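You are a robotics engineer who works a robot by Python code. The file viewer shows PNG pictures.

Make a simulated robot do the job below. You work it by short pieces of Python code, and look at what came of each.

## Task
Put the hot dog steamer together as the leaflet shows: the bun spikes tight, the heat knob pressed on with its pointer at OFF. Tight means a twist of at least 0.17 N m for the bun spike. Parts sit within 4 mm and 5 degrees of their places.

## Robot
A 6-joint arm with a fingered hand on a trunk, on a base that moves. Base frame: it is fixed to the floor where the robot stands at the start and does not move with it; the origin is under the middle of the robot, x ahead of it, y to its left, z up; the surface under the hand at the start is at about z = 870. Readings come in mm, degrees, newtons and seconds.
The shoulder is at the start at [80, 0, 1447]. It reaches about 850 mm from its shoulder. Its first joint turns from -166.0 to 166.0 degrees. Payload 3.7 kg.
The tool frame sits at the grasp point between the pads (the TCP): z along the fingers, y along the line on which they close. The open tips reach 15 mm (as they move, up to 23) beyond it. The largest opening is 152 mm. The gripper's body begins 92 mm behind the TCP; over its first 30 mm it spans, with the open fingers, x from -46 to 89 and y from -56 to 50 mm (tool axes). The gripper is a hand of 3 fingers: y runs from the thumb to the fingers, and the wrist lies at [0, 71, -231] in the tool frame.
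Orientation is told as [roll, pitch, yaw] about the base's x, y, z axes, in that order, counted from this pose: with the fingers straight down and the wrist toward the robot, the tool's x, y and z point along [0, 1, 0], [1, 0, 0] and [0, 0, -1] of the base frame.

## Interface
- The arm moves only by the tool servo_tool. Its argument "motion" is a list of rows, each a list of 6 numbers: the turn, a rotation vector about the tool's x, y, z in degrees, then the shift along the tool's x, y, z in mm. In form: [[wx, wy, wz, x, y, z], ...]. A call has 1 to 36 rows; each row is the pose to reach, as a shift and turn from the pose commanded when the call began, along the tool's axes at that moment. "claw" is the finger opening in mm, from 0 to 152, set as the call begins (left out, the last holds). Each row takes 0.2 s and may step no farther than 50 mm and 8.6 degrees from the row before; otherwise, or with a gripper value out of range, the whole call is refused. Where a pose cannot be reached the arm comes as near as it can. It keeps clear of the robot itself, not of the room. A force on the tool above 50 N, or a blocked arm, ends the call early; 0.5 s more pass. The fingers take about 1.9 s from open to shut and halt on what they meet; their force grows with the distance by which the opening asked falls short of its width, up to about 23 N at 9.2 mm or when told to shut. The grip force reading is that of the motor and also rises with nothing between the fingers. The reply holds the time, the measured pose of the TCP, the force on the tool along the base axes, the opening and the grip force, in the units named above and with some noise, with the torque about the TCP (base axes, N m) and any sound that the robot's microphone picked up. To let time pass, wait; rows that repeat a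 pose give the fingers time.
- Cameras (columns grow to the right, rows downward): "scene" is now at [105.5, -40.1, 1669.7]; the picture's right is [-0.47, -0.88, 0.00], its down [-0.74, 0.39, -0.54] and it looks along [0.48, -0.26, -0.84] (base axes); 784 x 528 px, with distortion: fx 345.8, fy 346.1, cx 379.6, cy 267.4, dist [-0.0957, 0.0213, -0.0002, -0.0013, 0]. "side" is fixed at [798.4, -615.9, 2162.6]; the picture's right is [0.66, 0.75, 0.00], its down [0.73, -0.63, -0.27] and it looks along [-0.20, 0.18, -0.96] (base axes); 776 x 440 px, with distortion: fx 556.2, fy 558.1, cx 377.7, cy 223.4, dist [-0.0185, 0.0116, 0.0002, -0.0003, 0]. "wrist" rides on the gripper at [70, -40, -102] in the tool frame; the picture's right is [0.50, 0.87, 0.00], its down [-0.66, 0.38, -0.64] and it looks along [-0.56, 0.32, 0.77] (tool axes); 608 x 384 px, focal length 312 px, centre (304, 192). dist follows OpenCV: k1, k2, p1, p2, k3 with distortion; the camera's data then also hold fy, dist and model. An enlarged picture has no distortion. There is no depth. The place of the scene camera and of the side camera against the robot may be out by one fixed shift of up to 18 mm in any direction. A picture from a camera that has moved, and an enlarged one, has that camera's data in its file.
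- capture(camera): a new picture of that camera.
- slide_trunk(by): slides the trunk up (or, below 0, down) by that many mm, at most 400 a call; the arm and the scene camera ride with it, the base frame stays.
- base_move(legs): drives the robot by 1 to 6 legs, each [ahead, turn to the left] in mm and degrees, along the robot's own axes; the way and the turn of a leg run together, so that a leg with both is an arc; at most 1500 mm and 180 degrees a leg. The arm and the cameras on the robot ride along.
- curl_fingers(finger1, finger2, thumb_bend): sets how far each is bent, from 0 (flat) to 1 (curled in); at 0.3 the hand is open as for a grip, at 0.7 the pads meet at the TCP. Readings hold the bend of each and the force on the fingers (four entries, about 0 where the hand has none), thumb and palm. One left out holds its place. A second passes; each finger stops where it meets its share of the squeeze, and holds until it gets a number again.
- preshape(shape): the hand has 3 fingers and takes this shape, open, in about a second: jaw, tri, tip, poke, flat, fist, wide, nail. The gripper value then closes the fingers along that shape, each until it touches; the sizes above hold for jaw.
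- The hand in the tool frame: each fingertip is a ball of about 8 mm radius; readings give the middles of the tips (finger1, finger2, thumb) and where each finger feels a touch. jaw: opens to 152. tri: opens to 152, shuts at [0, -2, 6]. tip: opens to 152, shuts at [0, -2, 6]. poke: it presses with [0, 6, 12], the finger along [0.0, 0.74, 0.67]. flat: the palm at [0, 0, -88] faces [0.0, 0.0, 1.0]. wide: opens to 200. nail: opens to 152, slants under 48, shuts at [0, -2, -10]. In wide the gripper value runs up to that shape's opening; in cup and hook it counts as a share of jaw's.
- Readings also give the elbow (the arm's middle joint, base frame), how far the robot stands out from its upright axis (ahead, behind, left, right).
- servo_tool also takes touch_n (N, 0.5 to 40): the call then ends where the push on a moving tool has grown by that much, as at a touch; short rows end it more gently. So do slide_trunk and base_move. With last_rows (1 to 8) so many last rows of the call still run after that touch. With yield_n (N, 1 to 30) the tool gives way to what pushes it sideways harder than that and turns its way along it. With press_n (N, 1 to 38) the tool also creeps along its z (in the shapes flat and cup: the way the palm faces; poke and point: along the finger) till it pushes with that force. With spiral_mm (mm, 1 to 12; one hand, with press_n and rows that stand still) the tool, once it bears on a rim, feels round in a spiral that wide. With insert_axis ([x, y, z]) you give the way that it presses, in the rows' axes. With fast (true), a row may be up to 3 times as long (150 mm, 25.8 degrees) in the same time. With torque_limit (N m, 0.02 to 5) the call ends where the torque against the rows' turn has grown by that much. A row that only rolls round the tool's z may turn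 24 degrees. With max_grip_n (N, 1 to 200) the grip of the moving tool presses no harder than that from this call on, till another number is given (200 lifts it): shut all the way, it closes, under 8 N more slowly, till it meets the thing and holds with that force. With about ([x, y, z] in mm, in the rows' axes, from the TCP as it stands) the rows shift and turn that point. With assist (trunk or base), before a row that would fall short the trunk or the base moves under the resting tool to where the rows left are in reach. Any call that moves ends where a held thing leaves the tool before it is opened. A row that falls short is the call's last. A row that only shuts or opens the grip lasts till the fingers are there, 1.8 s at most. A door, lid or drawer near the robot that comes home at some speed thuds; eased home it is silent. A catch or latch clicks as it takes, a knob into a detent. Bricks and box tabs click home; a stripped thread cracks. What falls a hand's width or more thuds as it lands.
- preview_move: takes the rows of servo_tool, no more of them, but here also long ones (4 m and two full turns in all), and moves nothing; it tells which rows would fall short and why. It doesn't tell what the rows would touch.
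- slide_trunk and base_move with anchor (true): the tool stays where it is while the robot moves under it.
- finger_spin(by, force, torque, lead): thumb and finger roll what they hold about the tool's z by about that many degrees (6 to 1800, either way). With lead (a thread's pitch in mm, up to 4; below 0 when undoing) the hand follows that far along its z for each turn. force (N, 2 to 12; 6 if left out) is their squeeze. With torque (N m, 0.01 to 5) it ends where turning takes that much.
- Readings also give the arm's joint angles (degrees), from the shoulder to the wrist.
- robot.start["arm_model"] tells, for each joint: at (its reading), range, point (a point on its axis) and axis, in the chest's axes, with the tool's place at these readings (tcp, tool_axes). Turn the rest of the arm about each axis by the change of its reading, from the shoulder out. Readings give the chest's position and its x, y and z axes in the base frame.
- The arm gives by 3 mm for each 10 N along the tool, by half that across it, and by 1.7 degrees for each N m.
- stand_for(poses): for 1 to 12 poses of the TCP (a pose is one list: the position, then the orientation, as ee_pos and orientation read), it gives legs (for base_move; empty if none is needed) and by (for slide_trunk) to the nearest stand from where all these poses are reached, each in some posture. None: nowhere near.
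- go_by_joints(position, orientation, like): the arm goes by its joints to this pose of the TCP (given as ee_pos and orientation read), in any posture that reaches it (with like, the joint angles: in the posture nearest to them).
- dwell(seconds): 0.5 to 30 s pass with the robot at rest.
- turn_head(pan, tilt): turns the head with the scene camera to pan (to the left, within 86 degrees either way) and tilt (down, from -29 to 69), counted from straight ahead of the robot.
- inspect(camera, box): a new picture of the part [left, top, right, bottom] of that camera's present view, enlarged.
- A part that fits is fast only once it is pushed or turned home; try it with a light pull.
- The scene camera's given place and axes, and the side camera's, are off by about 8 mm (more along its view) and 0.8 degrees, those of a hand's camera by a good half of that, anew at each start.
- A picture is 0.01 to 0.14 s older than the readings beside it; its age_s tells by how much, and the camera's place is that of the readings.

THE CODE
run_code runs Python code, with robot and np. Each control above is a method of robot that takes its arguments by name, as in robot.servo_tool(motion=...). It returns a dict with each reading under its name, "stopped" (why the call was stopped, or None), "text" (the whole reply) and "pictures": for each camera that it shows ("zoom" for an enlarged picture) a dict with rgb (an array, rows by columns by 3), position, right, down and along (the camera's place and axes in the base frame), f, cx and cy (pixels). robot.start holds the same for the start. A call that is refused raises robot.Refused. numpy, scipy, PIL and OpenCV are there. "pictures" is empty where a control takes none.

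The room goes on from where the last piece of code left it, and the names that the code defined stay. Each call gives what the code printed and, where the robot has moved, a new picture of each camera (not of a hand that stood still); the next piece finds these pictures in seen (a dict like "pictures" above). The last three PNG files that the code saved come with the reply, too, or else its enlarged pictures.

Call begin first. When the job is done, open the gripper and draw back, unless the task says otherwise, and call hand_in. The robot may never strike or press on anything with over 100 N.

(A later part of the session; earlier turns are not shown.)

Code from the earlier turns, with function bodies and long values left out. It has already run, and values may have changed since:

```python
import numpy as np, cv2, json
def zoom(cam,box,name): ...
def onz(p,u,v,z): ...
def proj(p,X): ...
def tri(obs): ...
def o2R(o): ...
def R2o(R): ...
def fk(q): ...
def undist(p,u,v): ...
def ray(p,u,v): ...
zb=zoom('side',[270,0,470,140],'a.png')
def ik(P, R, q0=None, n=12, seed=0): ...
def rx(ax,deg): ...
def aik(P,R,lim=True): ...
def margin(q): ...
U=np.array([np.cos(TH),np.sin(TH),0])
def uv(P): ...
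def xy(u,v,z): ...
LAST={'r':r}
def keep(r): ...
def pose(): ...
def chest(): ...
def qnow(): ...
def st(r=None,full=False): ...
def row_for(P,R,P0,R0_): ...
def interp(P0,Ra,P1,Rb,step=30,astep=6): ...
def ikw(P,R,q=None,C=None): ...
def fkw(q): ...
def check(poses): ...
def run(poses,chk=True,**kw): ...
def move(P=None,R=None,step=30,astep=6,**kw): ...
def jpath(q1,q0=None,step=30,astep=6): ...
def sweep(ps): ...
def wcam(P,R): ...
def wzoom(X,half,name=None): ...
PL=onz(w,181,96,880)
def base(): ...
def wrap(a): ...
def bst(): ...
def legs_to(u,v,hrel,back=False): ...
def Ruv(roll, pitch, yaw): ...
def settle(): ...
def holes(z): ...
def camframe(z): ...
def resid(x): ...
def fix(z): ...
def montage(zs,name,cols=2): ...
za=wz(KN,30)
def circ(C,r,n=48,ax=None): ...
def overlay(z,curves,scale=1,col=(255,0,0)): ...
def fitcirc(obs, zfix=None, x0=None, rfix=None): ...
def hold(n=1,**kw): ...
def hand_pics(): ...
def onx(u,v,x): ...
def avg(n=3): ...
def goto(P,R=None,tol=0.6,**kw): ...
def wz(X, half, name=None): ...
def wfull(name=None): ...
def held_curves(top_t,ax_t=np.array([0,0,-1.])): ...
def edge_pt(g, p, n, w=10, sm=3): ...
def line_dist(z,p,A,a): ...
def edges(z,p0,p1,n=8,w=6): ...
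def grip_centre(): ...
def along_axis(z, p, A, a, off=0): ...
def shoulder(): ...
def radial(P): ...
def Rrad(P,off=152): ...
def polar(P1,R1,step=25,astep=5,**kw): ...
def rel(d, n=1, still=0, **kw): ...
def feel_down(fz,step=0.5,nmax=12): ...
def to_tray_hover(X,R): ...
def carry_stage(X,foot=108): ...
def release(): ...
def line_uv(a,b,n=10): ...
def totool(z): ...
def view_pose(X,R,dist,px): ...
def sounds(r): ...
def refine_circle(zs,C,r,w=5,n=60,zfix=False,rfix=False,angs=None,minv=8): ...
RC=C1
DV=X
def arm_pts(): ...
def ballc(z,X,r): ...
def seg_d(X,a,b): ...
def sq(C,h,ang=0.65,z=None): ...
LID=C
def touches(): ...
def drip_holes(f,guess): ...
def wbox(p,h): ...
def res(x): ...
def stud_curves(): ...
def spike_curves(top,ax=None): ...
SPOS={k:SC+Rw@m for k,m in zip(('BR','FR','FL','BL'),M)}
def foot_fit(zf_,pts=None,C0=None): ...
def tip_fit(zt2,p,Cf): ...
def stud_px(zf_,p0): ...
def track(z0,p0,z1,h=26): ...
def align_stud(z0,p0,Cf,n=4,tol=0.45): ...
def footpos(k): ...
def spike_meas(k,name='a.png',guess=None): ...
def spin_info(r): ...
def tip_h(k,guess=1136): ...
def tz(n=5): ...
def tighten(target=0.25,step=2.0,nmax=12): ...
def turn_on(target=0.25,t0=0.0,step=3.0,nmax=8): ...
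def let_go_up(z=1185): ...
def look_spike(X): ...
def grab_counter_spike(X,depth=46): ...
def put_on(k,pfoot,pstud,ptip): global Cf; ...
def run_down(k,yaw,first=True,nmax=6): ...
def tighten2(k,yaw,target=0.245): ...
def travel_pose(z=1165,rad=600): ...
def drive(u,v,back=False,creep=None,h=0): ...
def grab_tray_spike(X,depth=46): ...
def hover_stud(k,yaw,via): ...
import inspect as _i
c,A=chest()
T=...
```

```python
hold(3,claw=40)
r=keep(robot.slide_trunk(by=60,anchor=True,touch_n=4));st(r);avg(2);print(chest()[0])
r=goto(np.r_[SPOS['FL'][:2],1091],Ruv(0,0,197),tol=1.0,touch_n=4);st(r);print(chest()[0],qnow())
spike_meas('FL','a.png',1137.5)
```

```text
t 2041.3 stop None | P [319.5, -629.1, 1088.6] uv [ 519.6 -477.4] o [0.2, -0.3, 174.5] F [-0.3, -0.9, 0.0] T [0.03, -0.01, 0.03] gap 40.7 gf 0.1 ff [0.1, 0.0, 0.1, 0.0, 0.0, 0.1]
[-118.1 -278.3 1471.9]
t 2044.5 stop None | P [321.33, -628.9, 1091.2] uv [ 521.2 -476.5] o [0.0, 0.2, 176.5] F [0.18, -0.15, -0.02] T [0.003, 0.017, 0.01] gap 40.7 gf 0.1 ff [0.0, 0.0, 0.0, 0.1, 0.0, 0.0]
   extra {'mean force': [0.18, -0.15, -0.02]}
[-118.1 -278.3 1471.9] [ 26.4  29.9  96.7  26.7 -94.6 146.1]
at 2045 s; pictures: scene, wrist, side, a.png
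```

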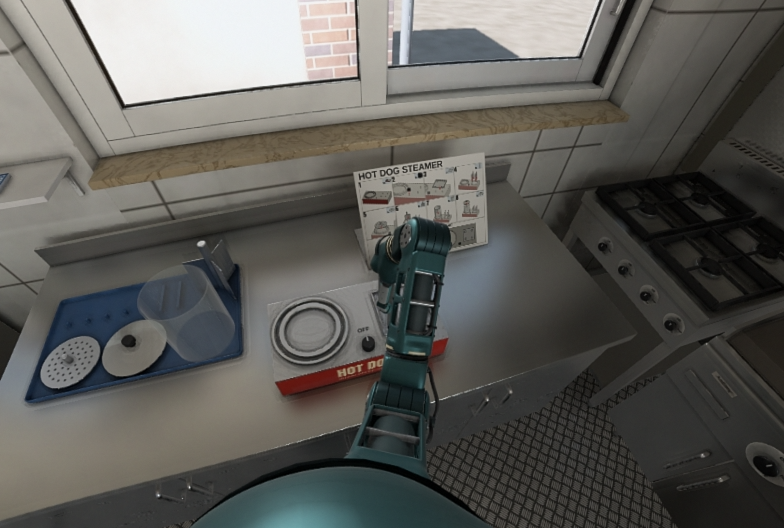

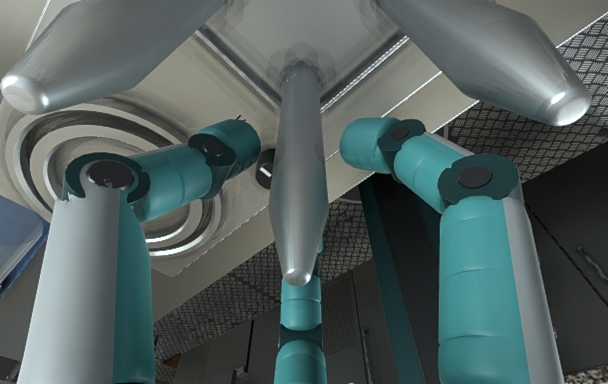

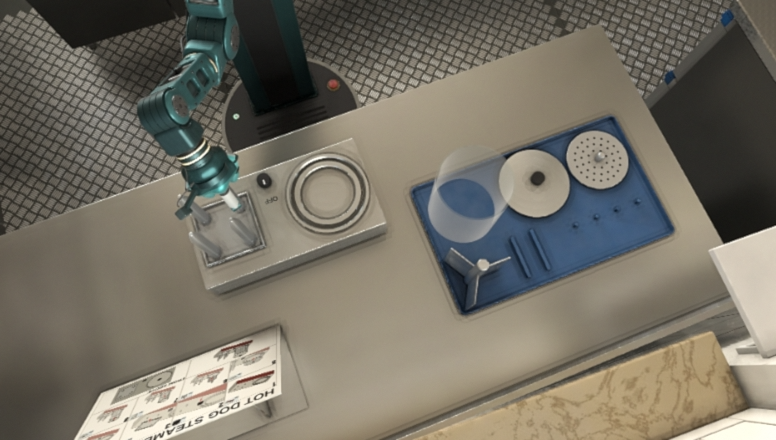

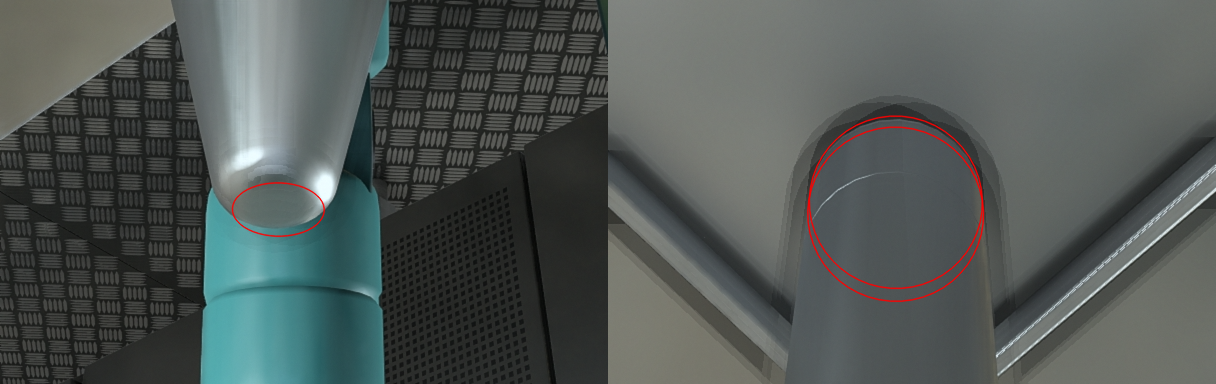

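```python
run_down('FL',197,first=False)
```

```text
{'stopped': None, 'mean force': [-0.06, 0.31, 0.04], 'fingers rolled': 290.0, 'strokes': 9} t 2112.9 [321.7, -628.6, 1087.9] [-1.5, 0.0, 165.7] []
{'stopped': None, 'mean force': [-0.39, 0.16, -0.54], 'fingers rolled': 290.0, 'strokes': 9} t 2184.5 [320.7, -629.2, 1087.8] [-1.6, 0.4, 165.5] []
{'stopped': None, 'mean force': [0.04, 0.06, 0.2], 'fingers rolled': 290.0, 'strokes': 9} t 2256.4 [322.2, -627.6, 1088.3] [-1.4, -0.1, 165.9] []
{'stopped': None, 'mean force': [-0.18, -0.03, -0.48], 'fingers rolled': 290.0, 'strokes': 9} t 2325.6 [319.8, -628.4, 1086.4] [-1.0, 0.7, 165.7] []
{'stopped': 'the twist at the wrist rose to the torque asked for', 'mean force': [-0.18, 0.01, 0.26], 'fingers rolled': 18.0, 'strokes': 2} t 2350.8 [320.8, -629.2, 1091.9] [-0.4, 0.3, -164.1] []
total 1178.0
at 2354 s; pictures: scene, wrist, side, a.png
```

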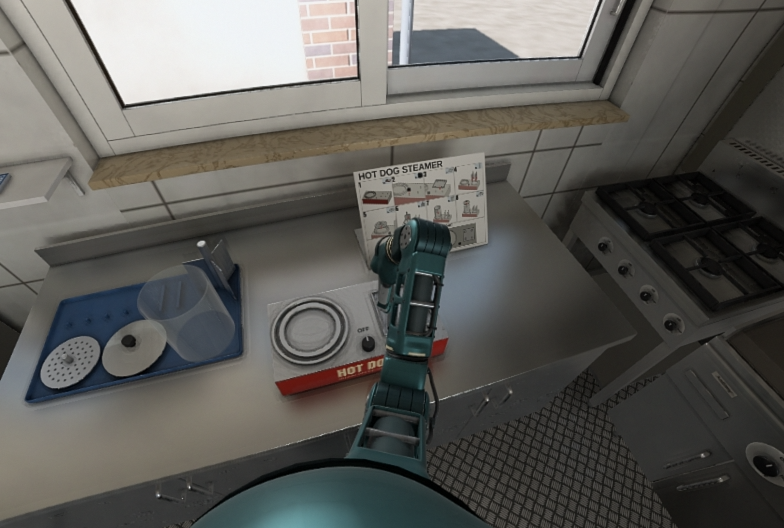

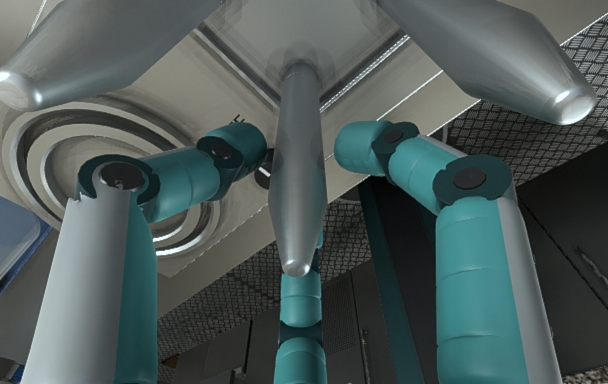

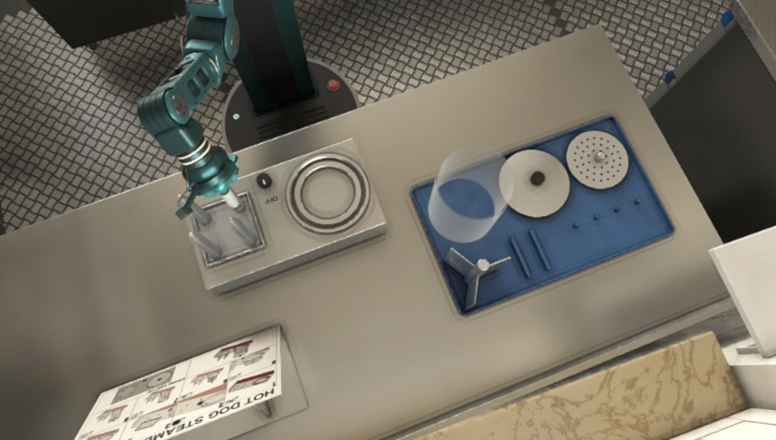

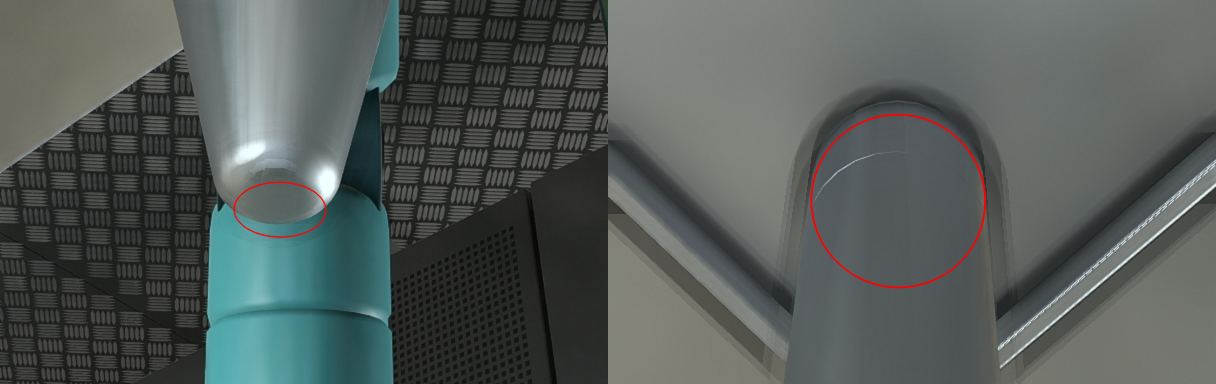

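```python
tighten2('FL',212)
```

```text
gripped -0.032 [-0.   0.2 -0.1] 15.9 20.2 [13.0, 15.4, 0.0, 0.1, 14.6, 0.0]
yaw -171.1 Tz 0.06 [ 1.  -0.5 -1.6] None []
yaw -174.0 Tz 0.155 [ 1.  -0.6 -1.8] None []
yaw -177.0 Tz 0.175 [0.5 2.7 0.1] None []
yaw -179.9 Tz 0.193 [ 0.8  0.  -0.3] None []
yaw 177.2 Tz 0.198 [-0.   0.2 -2.6] None []
yaw 174.1 Tz 0.228 [ 0.8 -0.4  0. ] None []
yaw 171.2 Tz 0.245 [ 0.4 -0.2 -2.4] None []
yaw 168.3 Tz 0.25 [ 0.6 -0.4 -0.2] None []
final (0.2425, array([ 0.8, -0.5, -0. ]), [])
at 2397 s; pictures: scene, wrist, side
```

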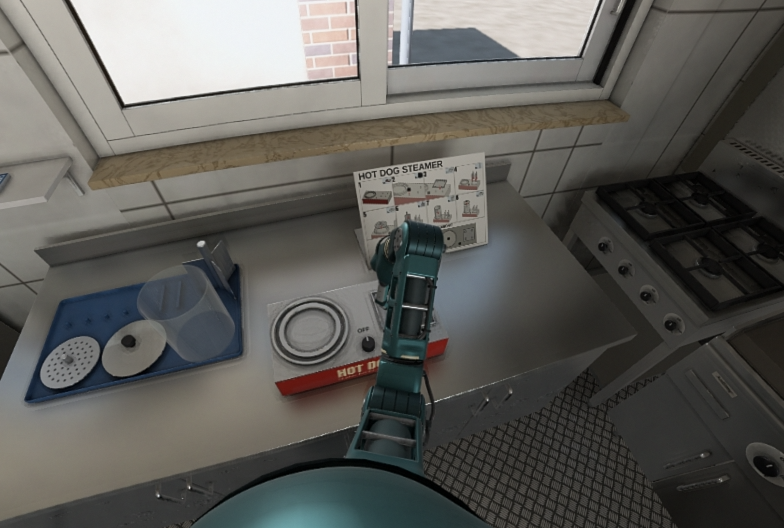

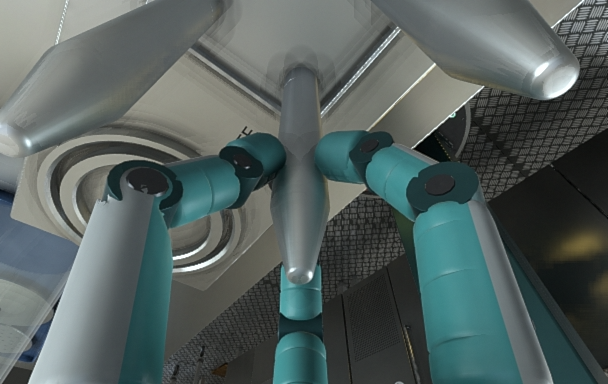

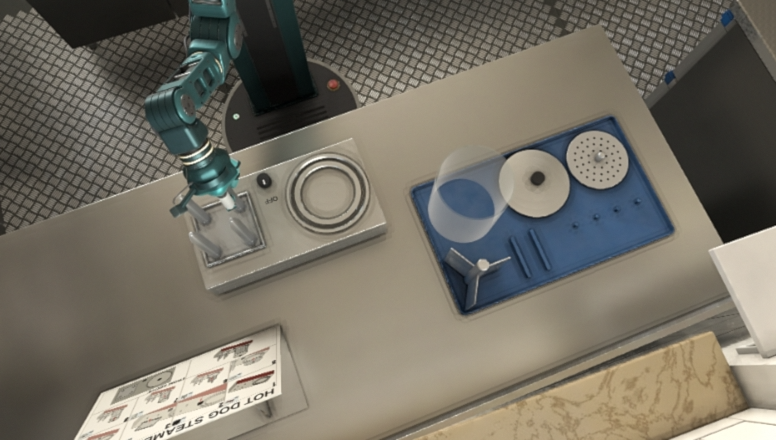

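```python
P,R=pose()
for z in (1120,1150,1178):
    print(z,ikw(np.r_[P[:2],z],R))
let_go_up(1178)
print(chest()[0],qnow())
```

```text
1120 [ 25.08  31.75 100.78  21.29 -96.94 154.87]
1150 [  25.08   34.8   102.79   21.6  -101.65  156.74]
1178 [  25.08   37.94  104.16   22.   -105.83  158.46]
t 2401.8 stop None | P [321.1, -628.4, 1089.2] uv [ 520.8 -476.2] o [0.4, 0.1, 167.9] F [-0.2, 0.05, -0.14] T [0.04, 0.01, 0.01] gap 34.6 gf 0.1 ff [0.0, 0.0, 0.0, 0.0, 0.0, 0.0]
   extra {'mean force': [-0.2, 0.05, -0.14]}
t 2406.6 stop None | P [321.7, -628.5, 1178.0] uv [ 521.4 -476. ] o [0.4, 0.1, 167.9] F [-0.2, 0.4, 0.4] T [0.03, 0.0, 0.01] gap 34.6 gf 0.1 ff [0.0, 0.1, 0.1, 0.0, 0.0, 0.0]
   extra {"joints allow a turn about the tool's z of": [10.0, -30.0]}
[-116.9 -278.2 1477.4] [  25.    37.1  104.1   21.6 -105.   158.4]
at 2407 s; pictures: scene, wrist, side
```

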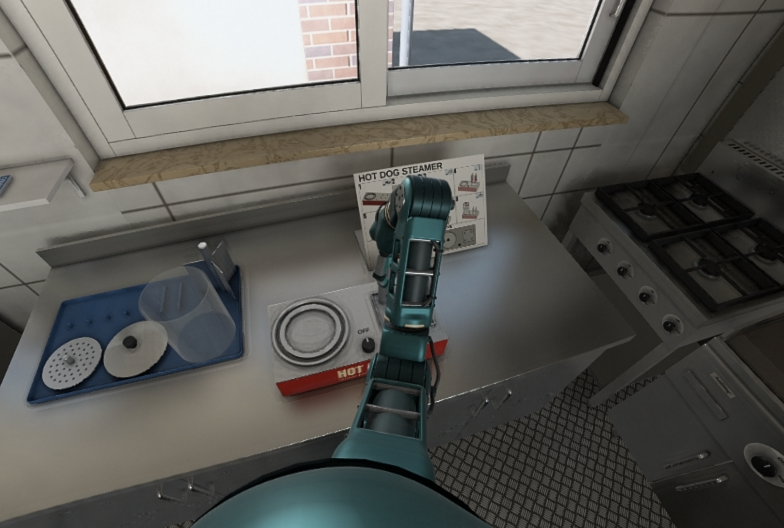

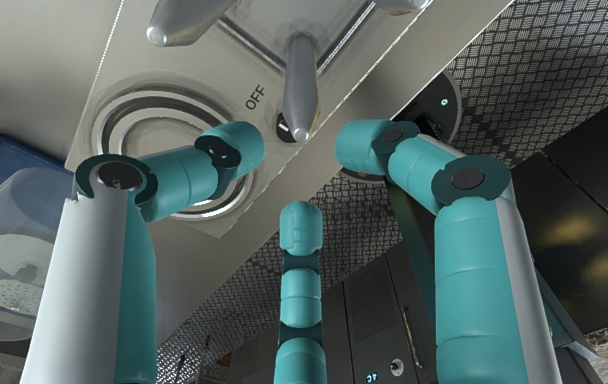

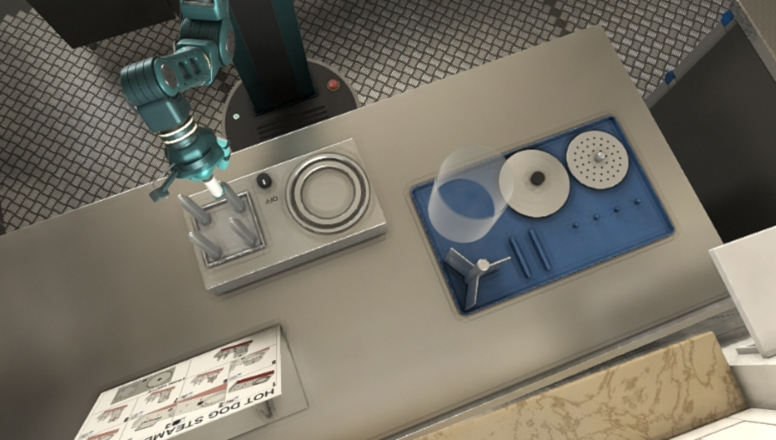

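```python
T,R=travel_pose(1178,580)
st(polar(T,R))
z=zoom('scene',[350,145,495,265],'a.png')
print(z['rgb'].shape)
```

```text
t 2408.8 stop None | P [425.4, -487.1, 1176.6] uv [ 569.  -307.3] o [0.0, 0.1, -176.4] F [-0.4, 0.6, 0.4] T [-0.01, 0.0, 0.01] gap 34.6 gf 0.0 ff [0.1, 0.0, 0.0, 0.1, 0.1, 0.0]
   extra {"joints allow a turn about the tool's z of": [10.0, -40.0]}
(527, 784, 3)
at 2409 s; pictures: scene, wrist, side, a.png
```

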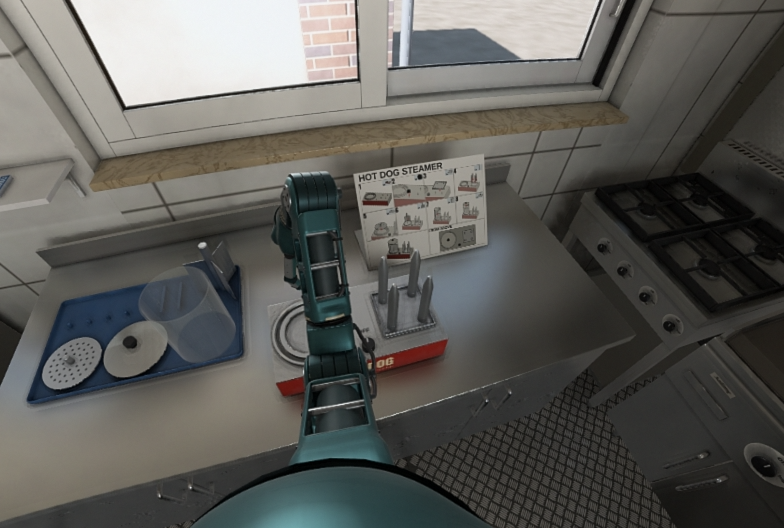

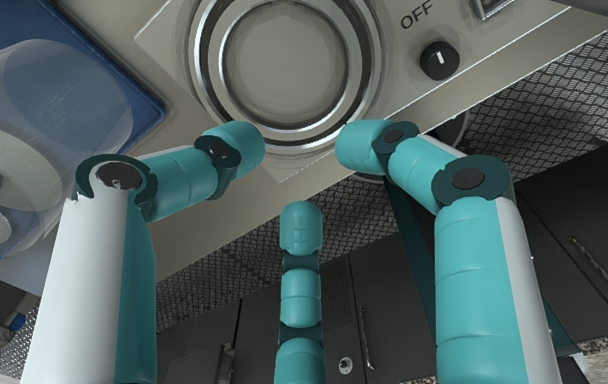

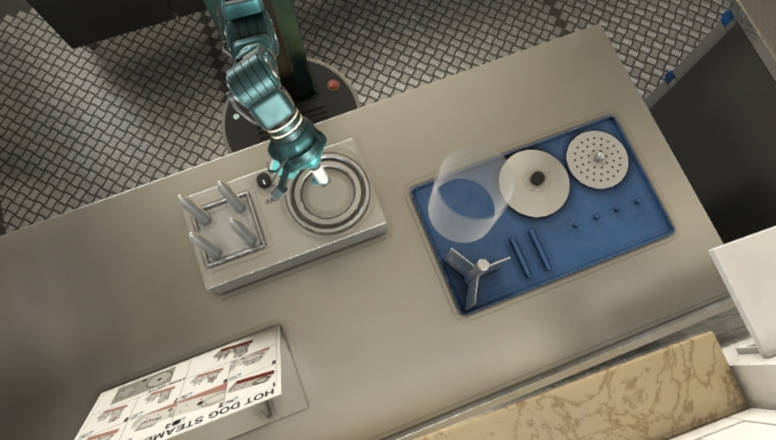

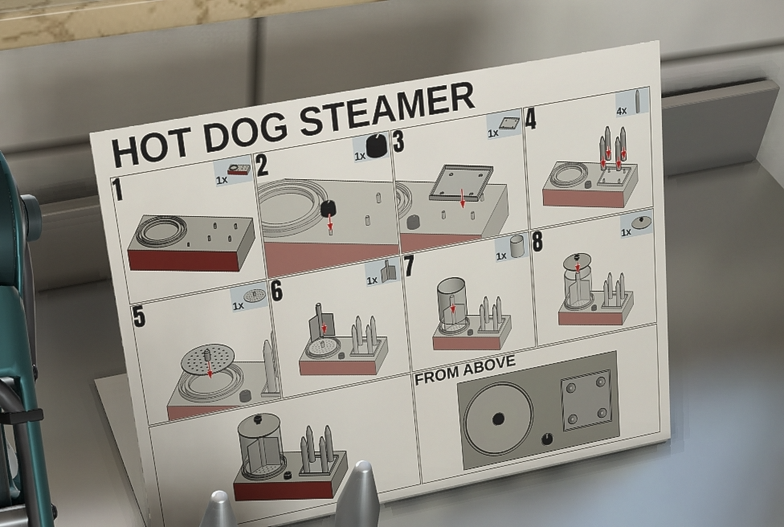

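```python
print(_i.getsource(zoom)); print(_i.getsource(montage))
za=zoom('scene',[380,232,420,262]);zb=zoom('scene',[398,205,428,232])
montage([za['rgb'],zb['rgb']],'a.png')
```

```text
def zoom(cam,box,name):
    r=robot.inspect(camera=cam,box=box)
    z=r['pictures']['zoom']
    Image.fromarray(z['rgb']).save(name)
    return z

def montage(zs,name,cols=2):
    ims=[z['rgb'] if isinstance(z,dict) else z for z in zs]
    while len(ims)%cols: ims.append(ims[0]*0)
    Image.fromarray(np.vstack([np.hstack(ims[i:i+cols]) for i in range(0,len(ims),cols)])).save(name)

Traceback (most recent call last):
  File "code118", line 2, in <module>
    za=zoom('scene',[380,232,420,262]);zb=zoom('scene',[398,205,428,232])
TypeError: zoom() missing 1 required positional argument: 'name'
at 2409 s; pictures: none, as the robot has not moved
```

```python
za=zoom('scene',[380,232,420,262],'a.png');zb=zoom('scene',[398,205,428,232],'a.png')
montage([za['rgb'],zb['rgb']],'a.png')
```

```text
at 2409 s; pictures: a.png
```

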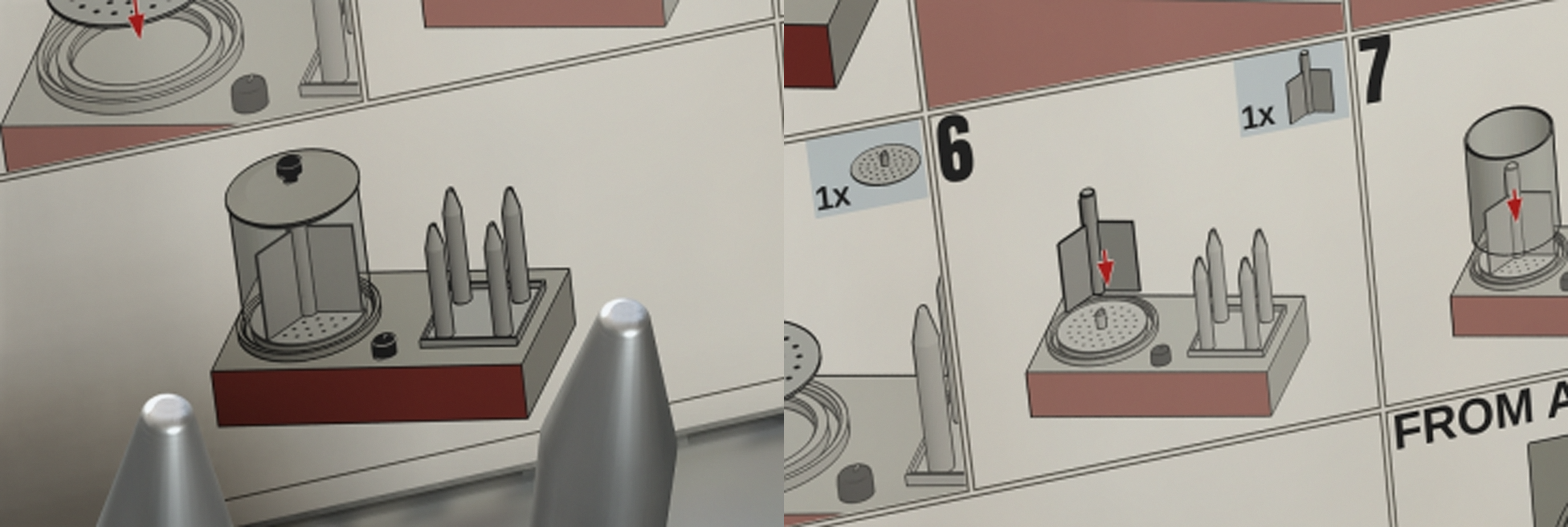

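```python
drive(45,350,creep=69)
print(PL,uv(PL),LID,uv(LID),DV)
X=xy(676.5,367.4,905)
print(radial(X),np.hypot(*(X-shoulder())[:2]))
```

```text
[[0.0, 85.4189285414559], [653.367061293222, 0.0], [0.0, -84.87936064531098]]
t 2419.6 stop None | P [716.7, 81.0, 1177.2] uv [642.9 326.9] o [-0.1, 0.2, -179.4] F [0.1, -0.3, 0.1] T [0.01, 0.03, 0.04] gap 34.6 gf 0.1 ff [0.0, 0.1, 0.0, 0.1, 0.0, 0.0]
base uv [ 61.  364.3] head rel -3.4 chest z 1477.4 q [   4.1   38.4  100.7   18.5 -102.   161.3]
base uv [ 72.2 363.3] head rel -3.5 chest z 1478.0 q [   4.1   38.4  100.7   18.5 -102.   161.3]
[762.79 102.45 880.  ] [678.61 363.1  880.  ] [703.62 -54.21 886.71] [678.04 195.64 886.71] [ 772.01 -329.07 1055.36]
1.0159726591611773 525.9730621742749
at 2422 s; pictures: scene, wrist, side
```

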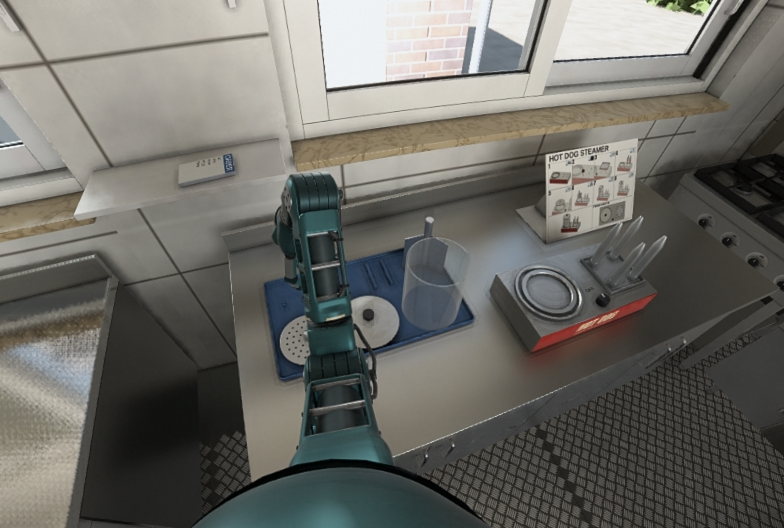

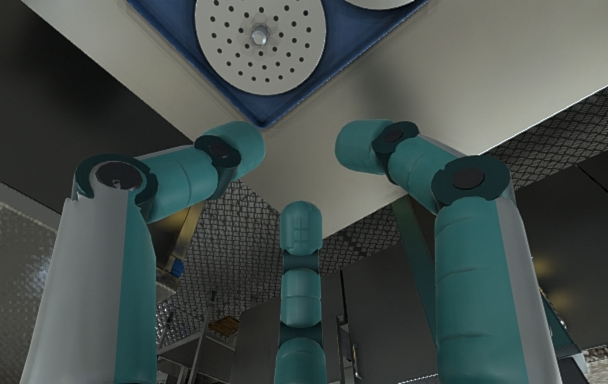

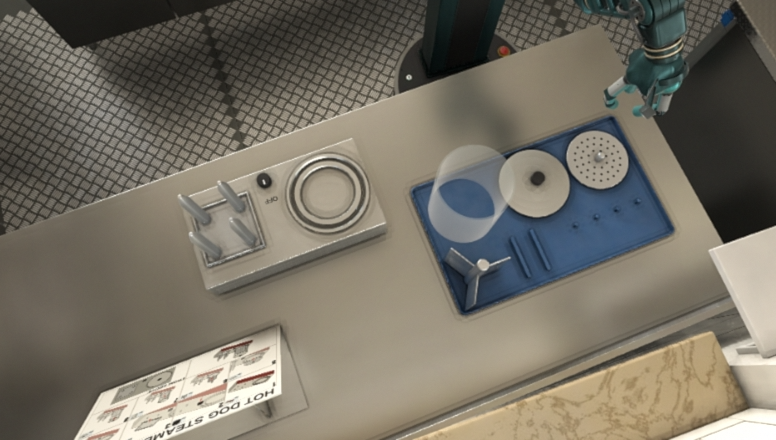

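```python
R=Rrad(X,205)
st(move(np.r_[X[:2],1150],R))
st(keep(robot.slide_trunk(by=float(1345-chest()[0][2]))))
avg();st()
pA=wfull();zA=wz(np.r_[X[:2],897],95)
st(goto(np.r_[X[:2],960],R))
pB=wfull();zB=wz(np.r_[X[:2],897],28)
C=xy(676.5,367.4,885.6)
montage([overlay(zA,[circ(C,74)]),overlay(zB,[circ(C,8),circ(C+[0,0,25],8)])],'a.png')
```

```text
t 2422.7 stop None | P [762.1, 106.4, 1151.1] uv [676.6 366.6] o [-0.1, -0.2, -174.3] F [-0.9, 0.9, 0.1] T [0.01, -0.02, 0.04] gap 34.6 gf 0.1 ff [0.0, 0.0, 0.0, 0.0, 0.0, 0.0]
   extra {"joints allow a turn about the tool's z of": [10.0, -60.0]}
t 2424.9 stop None | P [761.3, 107.2, 1018.9] uv [675.5 367. ] o [0.0, -0.1, -174.3] F [-0.8, 0.7, -0.1] T [-0.01, 0.0, 0.03] gap 34.6 gf 0.2 ff [0.0, 0.1, 0.0, 0.0, 0.1, 0.0]
t 2426.4 stop None | P [761.5, 108.0, 1018.9] uv [675.5 367.8] o [-0.1, -0.1, -174.3] F [0.11, -0.04, 0.06] T [0.003, 0.0, 0.017] gap 34.6 gf 0.0 ff [0.1, 0.1, 0.1, 0.0, 0.0, 0.0]
   extra {'mean force': [0.11, -0.04, 0.06]}
t 2432.9 stop None | P [762.1, 106.57, 962.07] uv [676.5 366.7] o [-0.1, -0.1, -174.8] F [0.23, 0.22, 0.09] T [0.0, 0.0, 0.007] gap 34.6 gf 0.0 ff [0.0, 0.0, 0.0, 0.0, 0.0, 0.0]
   extra {'mean force': [0.23, 0.22, 0.09]}
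at 2433 s; pictures: scene, wrist, side, a.png
```

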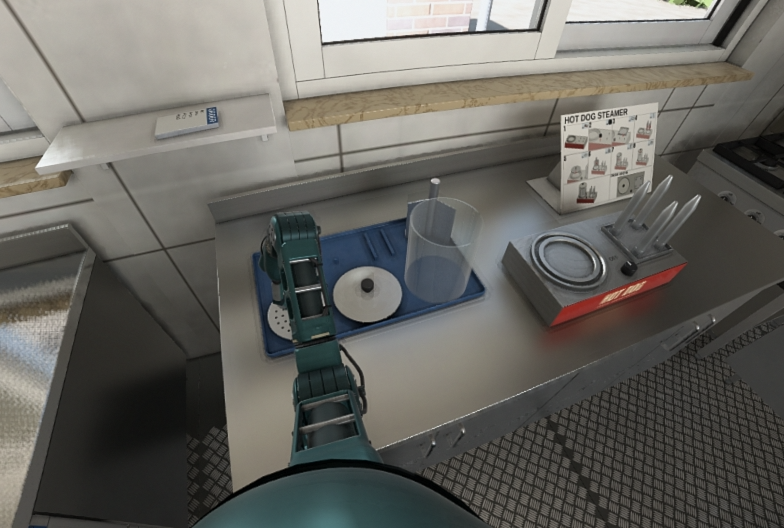

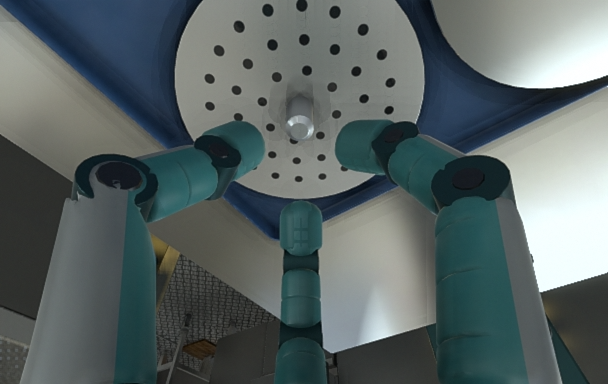

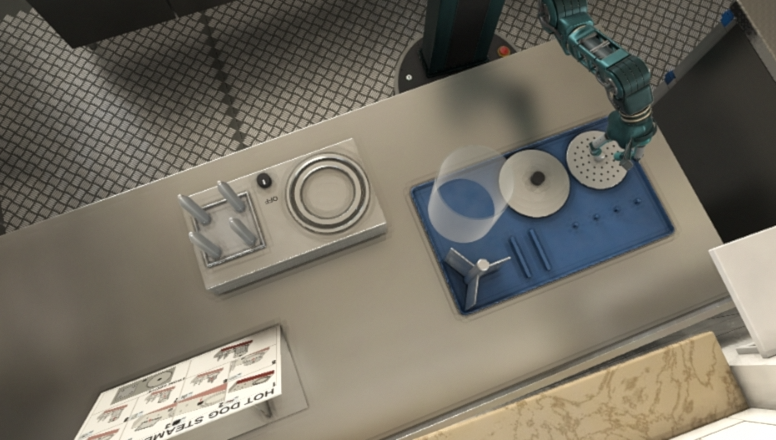

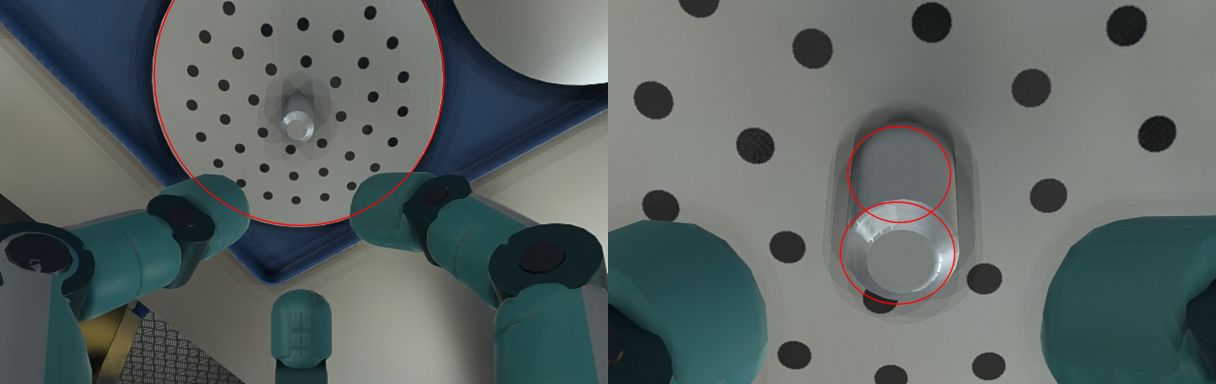

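```python
Cp,rp,e,n=refine_circle([pA,pB,zA],C,74,w=4);print(uv(Cp),rp,e,n)
Cp2,rp2,e,n=refine_circle([pA,pB,zA],C,74,w=4,zfix=True);print(uv(Cp2),rp2,e,n)
print(tri([(zA,296.5,127),(zB,293,261)]),uv(tri([(zA,296.5,127),(zB,293,261)])[0]))
for zz in (905,908,911,914): print(zz,uv(onz(zB,293,261,zz)),uv(onz(zB,294,247,zz)), np.linalg.norm(onz(zB,242,247,zz)-onz(zB,346,247,zz)))
print(uv(onz(zB,294,123,885.6)),uv(onz(zB,244,172,885.6)),uv(onz(zB,346,172,885.6)))
print(LAST['r']['fingertips'])
```

```text
[673.31 370.56 875.56] 77.61588947543672 0.16614154040104978 104
[676.28 368.41 885.6 ] 74.43236195538113 0.18569279531052985 103
(array([762.3 , 107.99, 911.27]), [0.9, 0.9]) [676.2  368.11 911.27]
905 [672.88 369.42 905.  ] [674.66 368.   905.  ] 15.039655673632394
908 [674.23 368.44 908.  ] [675.98 367.05 908.  ] 14.757367843538141
911 [675.59 367.47 911.  ] [677.31 366.1  911.  ] 14.475080013443788
914 [676.94 366.49 914.  ] [678.63 365.15 914.  ] 14.192792183349553
[683.26 362.2  885.6 ] [681.16 373.13 885.6 ] [672.21 360.05 885.6 ]
[[23.6, 12.1, 5.6], [-22.9, 12.7, 7.0], [-0.1, -25.9, 5.1]]
at 2433 s; pictures: none, as the robot has not moved
```

```python
X=xy(676.3,367.3,905.5)
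st(goto(X+[0,0,20],R,step=10))
r=goto(X,R,step=4,touch_n=3);st(r);assert not r['stopped']
hold(3,claw=0,max_grip_n=4);hold(6,claw=0,max_grip_n=4);avg(2);st();print(grip_centre())
hold(8,claw=0,max_grip_n=200);avg(2);st();print(grip_centre(),touches())
p0=wfull();P_pick=pose()
r=keep(robot.slide_trunk(by=30,touch_n=12));st(r);avg();st();print(grip_centre())
p1=wfull()
montage([p0,p1],'a.png')
```

```text
t 2439.7 stop None | P [763.4, 105.9, 924.7] uv [678.  366.5] o [0.1, 0.1, -174.5] F [-0.03, -0.16, 0.06] T [0.007, 0.0, -0.013] gap 34.6 gf 0.0 ff [0.1, 0.0, 0.1, 0.0, 0.0, 0.1]
   extra {'mean force': [-0.03, -0.16, 0.06]}
t 2446.8 stop None | P [762.9, 107.3, 904.9] uv [677.  367.7] o [-0.2, -0.3, -174.4] F [0.1, -0.0, -0.09] T [0.003, 0.0, 0.0] gap 34.6 gf 0.1 ff [0.0, 0.0, 0.1, 0.1, 0.0, 0.0]
   extra {'mean force': [0.1, -0.0, -0.09]}
t 2450.7 stop None | P [762.7, 106.9, 904.8] uv [677.  367.2] o [-0.25, -0.3, -174.5] F [0.31, 0.18, 0.18] T [0.015, -0.025, 0.0] gap 10.1 gf 4.2 ff [3.3, 5.2, 0.0, 0.1, 5.2, 0.0]
   extra {'mean force': [0.31, 0.18, 0.18], 'touch': [[4.8, 5.1, 6.0], [-7.8, 5.0, 6.8], [-1.5, -8.2, 6.9]]}
(array([-1.73, -0.88,  6.07]), np.float64(14.424340148032949))
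t 2453.8 stop None | P [762.7, 106.8, 904.6] uv [677.  367.1] o [-0.3, -0.3, -174.4] F [-0.15, -0.03, -0.02] T [0.015, 0.0, 0.01] gap 9.2 gf 23.4 ff [19.4, 23.1, 0.0, 0.0, 21.9, 0.1]
   extra {'mean force': [-0.15, -0.03, -0.02], 'touch': [[4.9, 4.8, 5.8], [-9.1, 4.2, 5.7], [-0.4, -7.2, 6.1]]}
(array([-1.99,  0.85,  5.7 ]), np.float64(12.78502487747744)) [array([674.8, 360.6, 898.8]), array([669.2, 373.5, 899. ]), array([683.2, 370.7, 898.5])]
t 2456.5 stop None | P [762.3, 105.6, 935.5] uv [677.  365.9] o [-0.2, -0.3, -174.4] F [0.0, -0.1, -1.8] T [-0.02, 0.0, 0.02] gap 9.1 gf 23.3 ff [19.1, 23.2, 0.0, 0.1, 22.1, 0.1]
   extra {'touch': [[4.8, 4.2, 4.8], [-8.8, 5.5, 5.4], [-0.9, -7.3, 6.7]]}
t 2458.1 stop None | P [762.3, 105.6, 935.6] uv [677.  365.9] o [-0.2, -0.3, -174.4] F [-0.24, -0.19, -1.63] T [-0.017, -0.013, 0.007] gap 9.1 gf 22.6 ff [18.8, 23.2, 0.0, 0.0, 22.1, 0.0]
   extra {'mean force': [-0.24, -0.19, -1.63], 'touch': [[5.0, 4.0, 5.6], [-9.2, 5.1, 6.2], [-0.5, -7.9, 6.0]]}
(array([-1.99,  0.85,  5.7 ]), np.float64(12.78502487747744))
at 2458 s; pictures: scene, wrist, side, a.png
```

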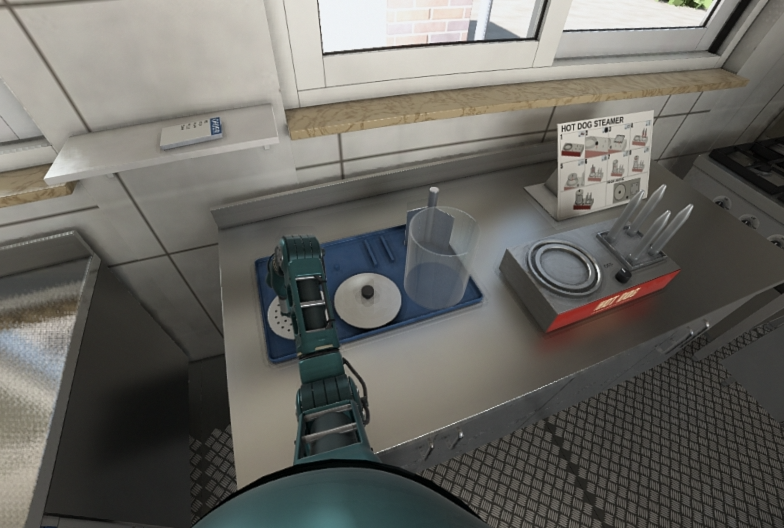

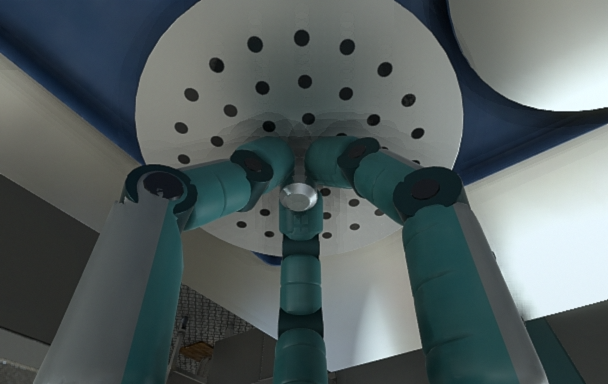

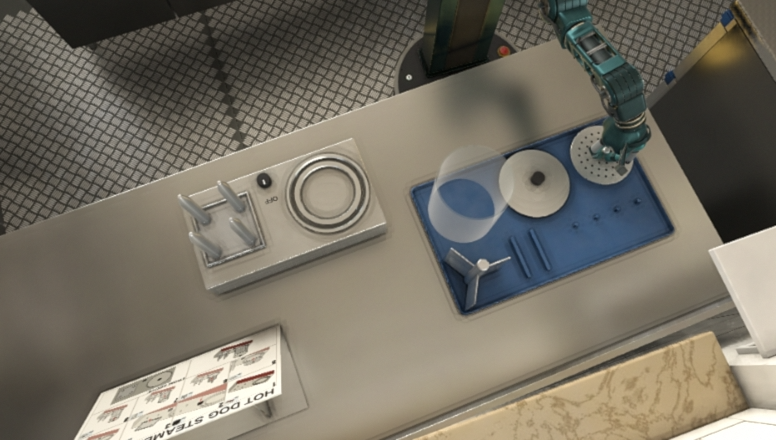

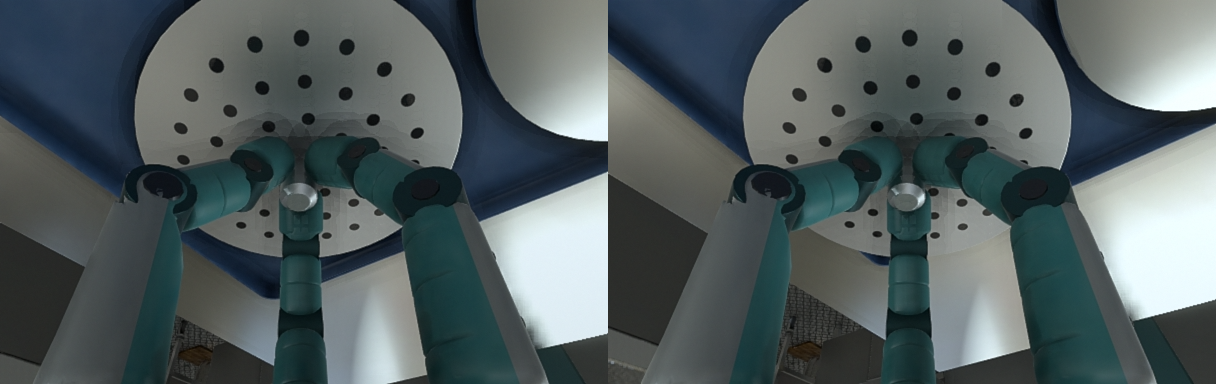

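```python
Cg,rg,e,n=refine_circle([p0],xy(676.3,367.6,885.6),74.4,w=5,zfix=True);print(uv(Cg),rg,e,n)
PT=P_pick[1].T@(Cg-P_pick[0]);PAX=P_pick[1].T@np.array([0,0,1.]);print('plate in tool',PT,PAX)
r=keep(robot.slide_trunk(by=float(1478-chest()[0][2]),touch_n=12));st(r)
T,R=travel_pose(1170,590)
st(move(np.r_[pose()[0][:2],1120],step=12))
st(move(T,R,step=12,astep=3));avg();st()
p2=wfull('a.png')
```

```text
[677.13 366.66 885.6 ] 73.22334313013248 0.12275530362772002 44
plate in tool [ 0.59 -0.01 19.  ] [-0.01  0.01 -1.  ]
t 2465.3 stop None | P [762.3, 107.3, 1039.0] uv [676.4 367.5] o [-0.2, -0.3, -174.4] F [-1.0, -0.7, -1.4] T [-0.02, 0.0, -0.01] gap 9.3 gf 22.6 ff [17.6, 23.8, 0.0, 0.0, 22.4, 0.0]
   extra {'touch': [[4.9, 3.6, 6.0], [-9.0, 5.3, 5.9], [-1.5, -6.8, 6.0]]}
t 2467.2 stop None | P [762.3, 107.2, 1120.0] uv [676.5 367.4] o [-0.2, -0.3, -174.4] F [0.4, 0.5, -1.8] T [0.01, -0.01, 0.02] gap 9.8 gf 23.0 ff [16.8, 23.7, 0.0, 0.1, 22.8, 0.0]
   extra {'touch': [[5.1, 4.2, 6.2], [-9.1, 4.6, 5.7], [-1.6, -6.5, 6.2]], "joints allow a turn about the tool's z of": [10.0, -70.0]}
t 2468.9 stop None | P [734.7, 75.8, 1170.1] uv [661.6 328.3] o [-0.3, 0.0, -178.7] F [-0.2, -0.2, -2.2] T [0.0, -0.01, -0.02] gap 9.7 gf 22.8 ff [16.4, 23.7, 0.1, 0.0, 22.8, 0.0]
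   extra {'touch': [[5.2, 4.0, 5.3], [-9.8, 5.5, 6.1], [-1.5, -7.2, 6.6]], "joints allow a turn about the tool's z of": [10.0, -50.0]}
t 2470.5 stop None | P [735.37, 75.33, 1170.83] uv [662.4 328.1] o [-0.3, -0.1, -178.7] F [0.12, -0.03, -1.89] T [0.01, 0.007, 0.03] gap 9.7 gf 22.7 ff [16.5, 23.6, 0.0, 0.0, 22.6, 0.0]
   extra {'mean force': [0.12, -0.03, -1.89], 'touch': [[4.9, 3.7, 6.1], [-9.6, 5.5, 5.7], [-1.3, -7.6, 5.6]]}
at 2470 s; pictures: scene, wrist, side, a.png
```

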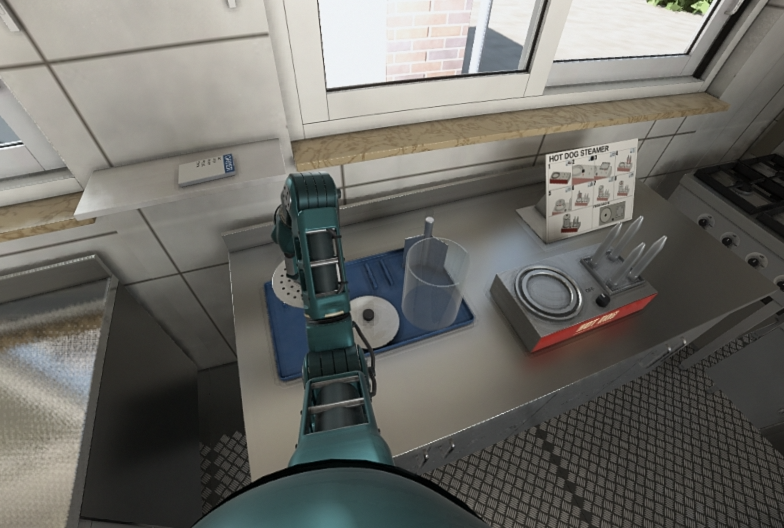

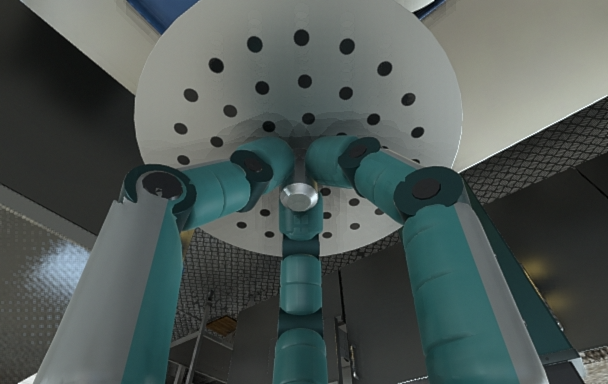

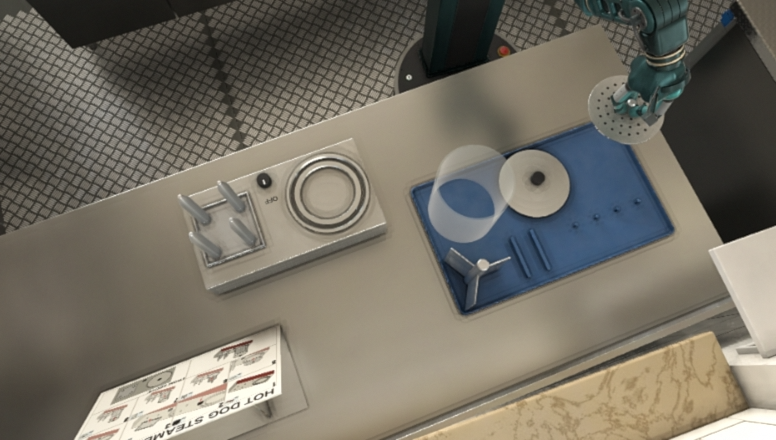

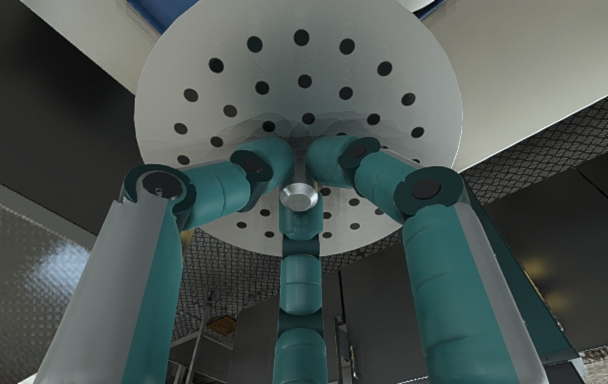

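```python
drive(-55,-265,back=True)
avg();st();print(uv(RC),radial(RC),np.hypot(*(RC-shoulder())[:2]))
```

```text
[[0.0, 81.93716701731148], [-641.6040602226078, 0.0], [0.0, -78.4711875901325]]
t 2481.5 stop None | P [388.9, -443.9, 1170.9] uv [ 519.7 -279.6] o [0.0, 0.2, -176.6] F [0.6, 0.0, -1.7] T [-0.04, -0.01, -0.03] gap 9.8 gf 22.6 ff [16.5, 22.7, 0.1, 0.1, 23.3, 0.0]
   extra {'touch': [[5.8, 3.6, 5.5], [-8.1, 4.5, 6.2], [-1.9, -8.1, 5.4]]}
base uv [ -71.4 -266.2] head rel -1.2 chest z 1478.1 q [  3.8  39.   97.6  18.5 -99.6 160.2]
t 2483.5 stop None | P [388.9, -443.87, 1170.87] uv [ 519.7 -279.6] o [0.03, 0.2, -176.6] F [0.02, -0.03, -2.07] T [0.02, 0.0, 0.017] gap 9.8 gf 23.2 ff [16.5, 22.5, 0.1, 0.0, 23.3, 0.0]
   extra {'mean force': [0.02, -0.03, -2.07], 'touch': [[6.4, 2.8, 6.1], [-7.9, 3.6, 6.4], [-1.2, -8.5, 6.2]]}
[ 558.04 -280.16  974.97] -1.2384385507500768 550.13951389931
at 2484 s; pictures: scene, wrist, side
```

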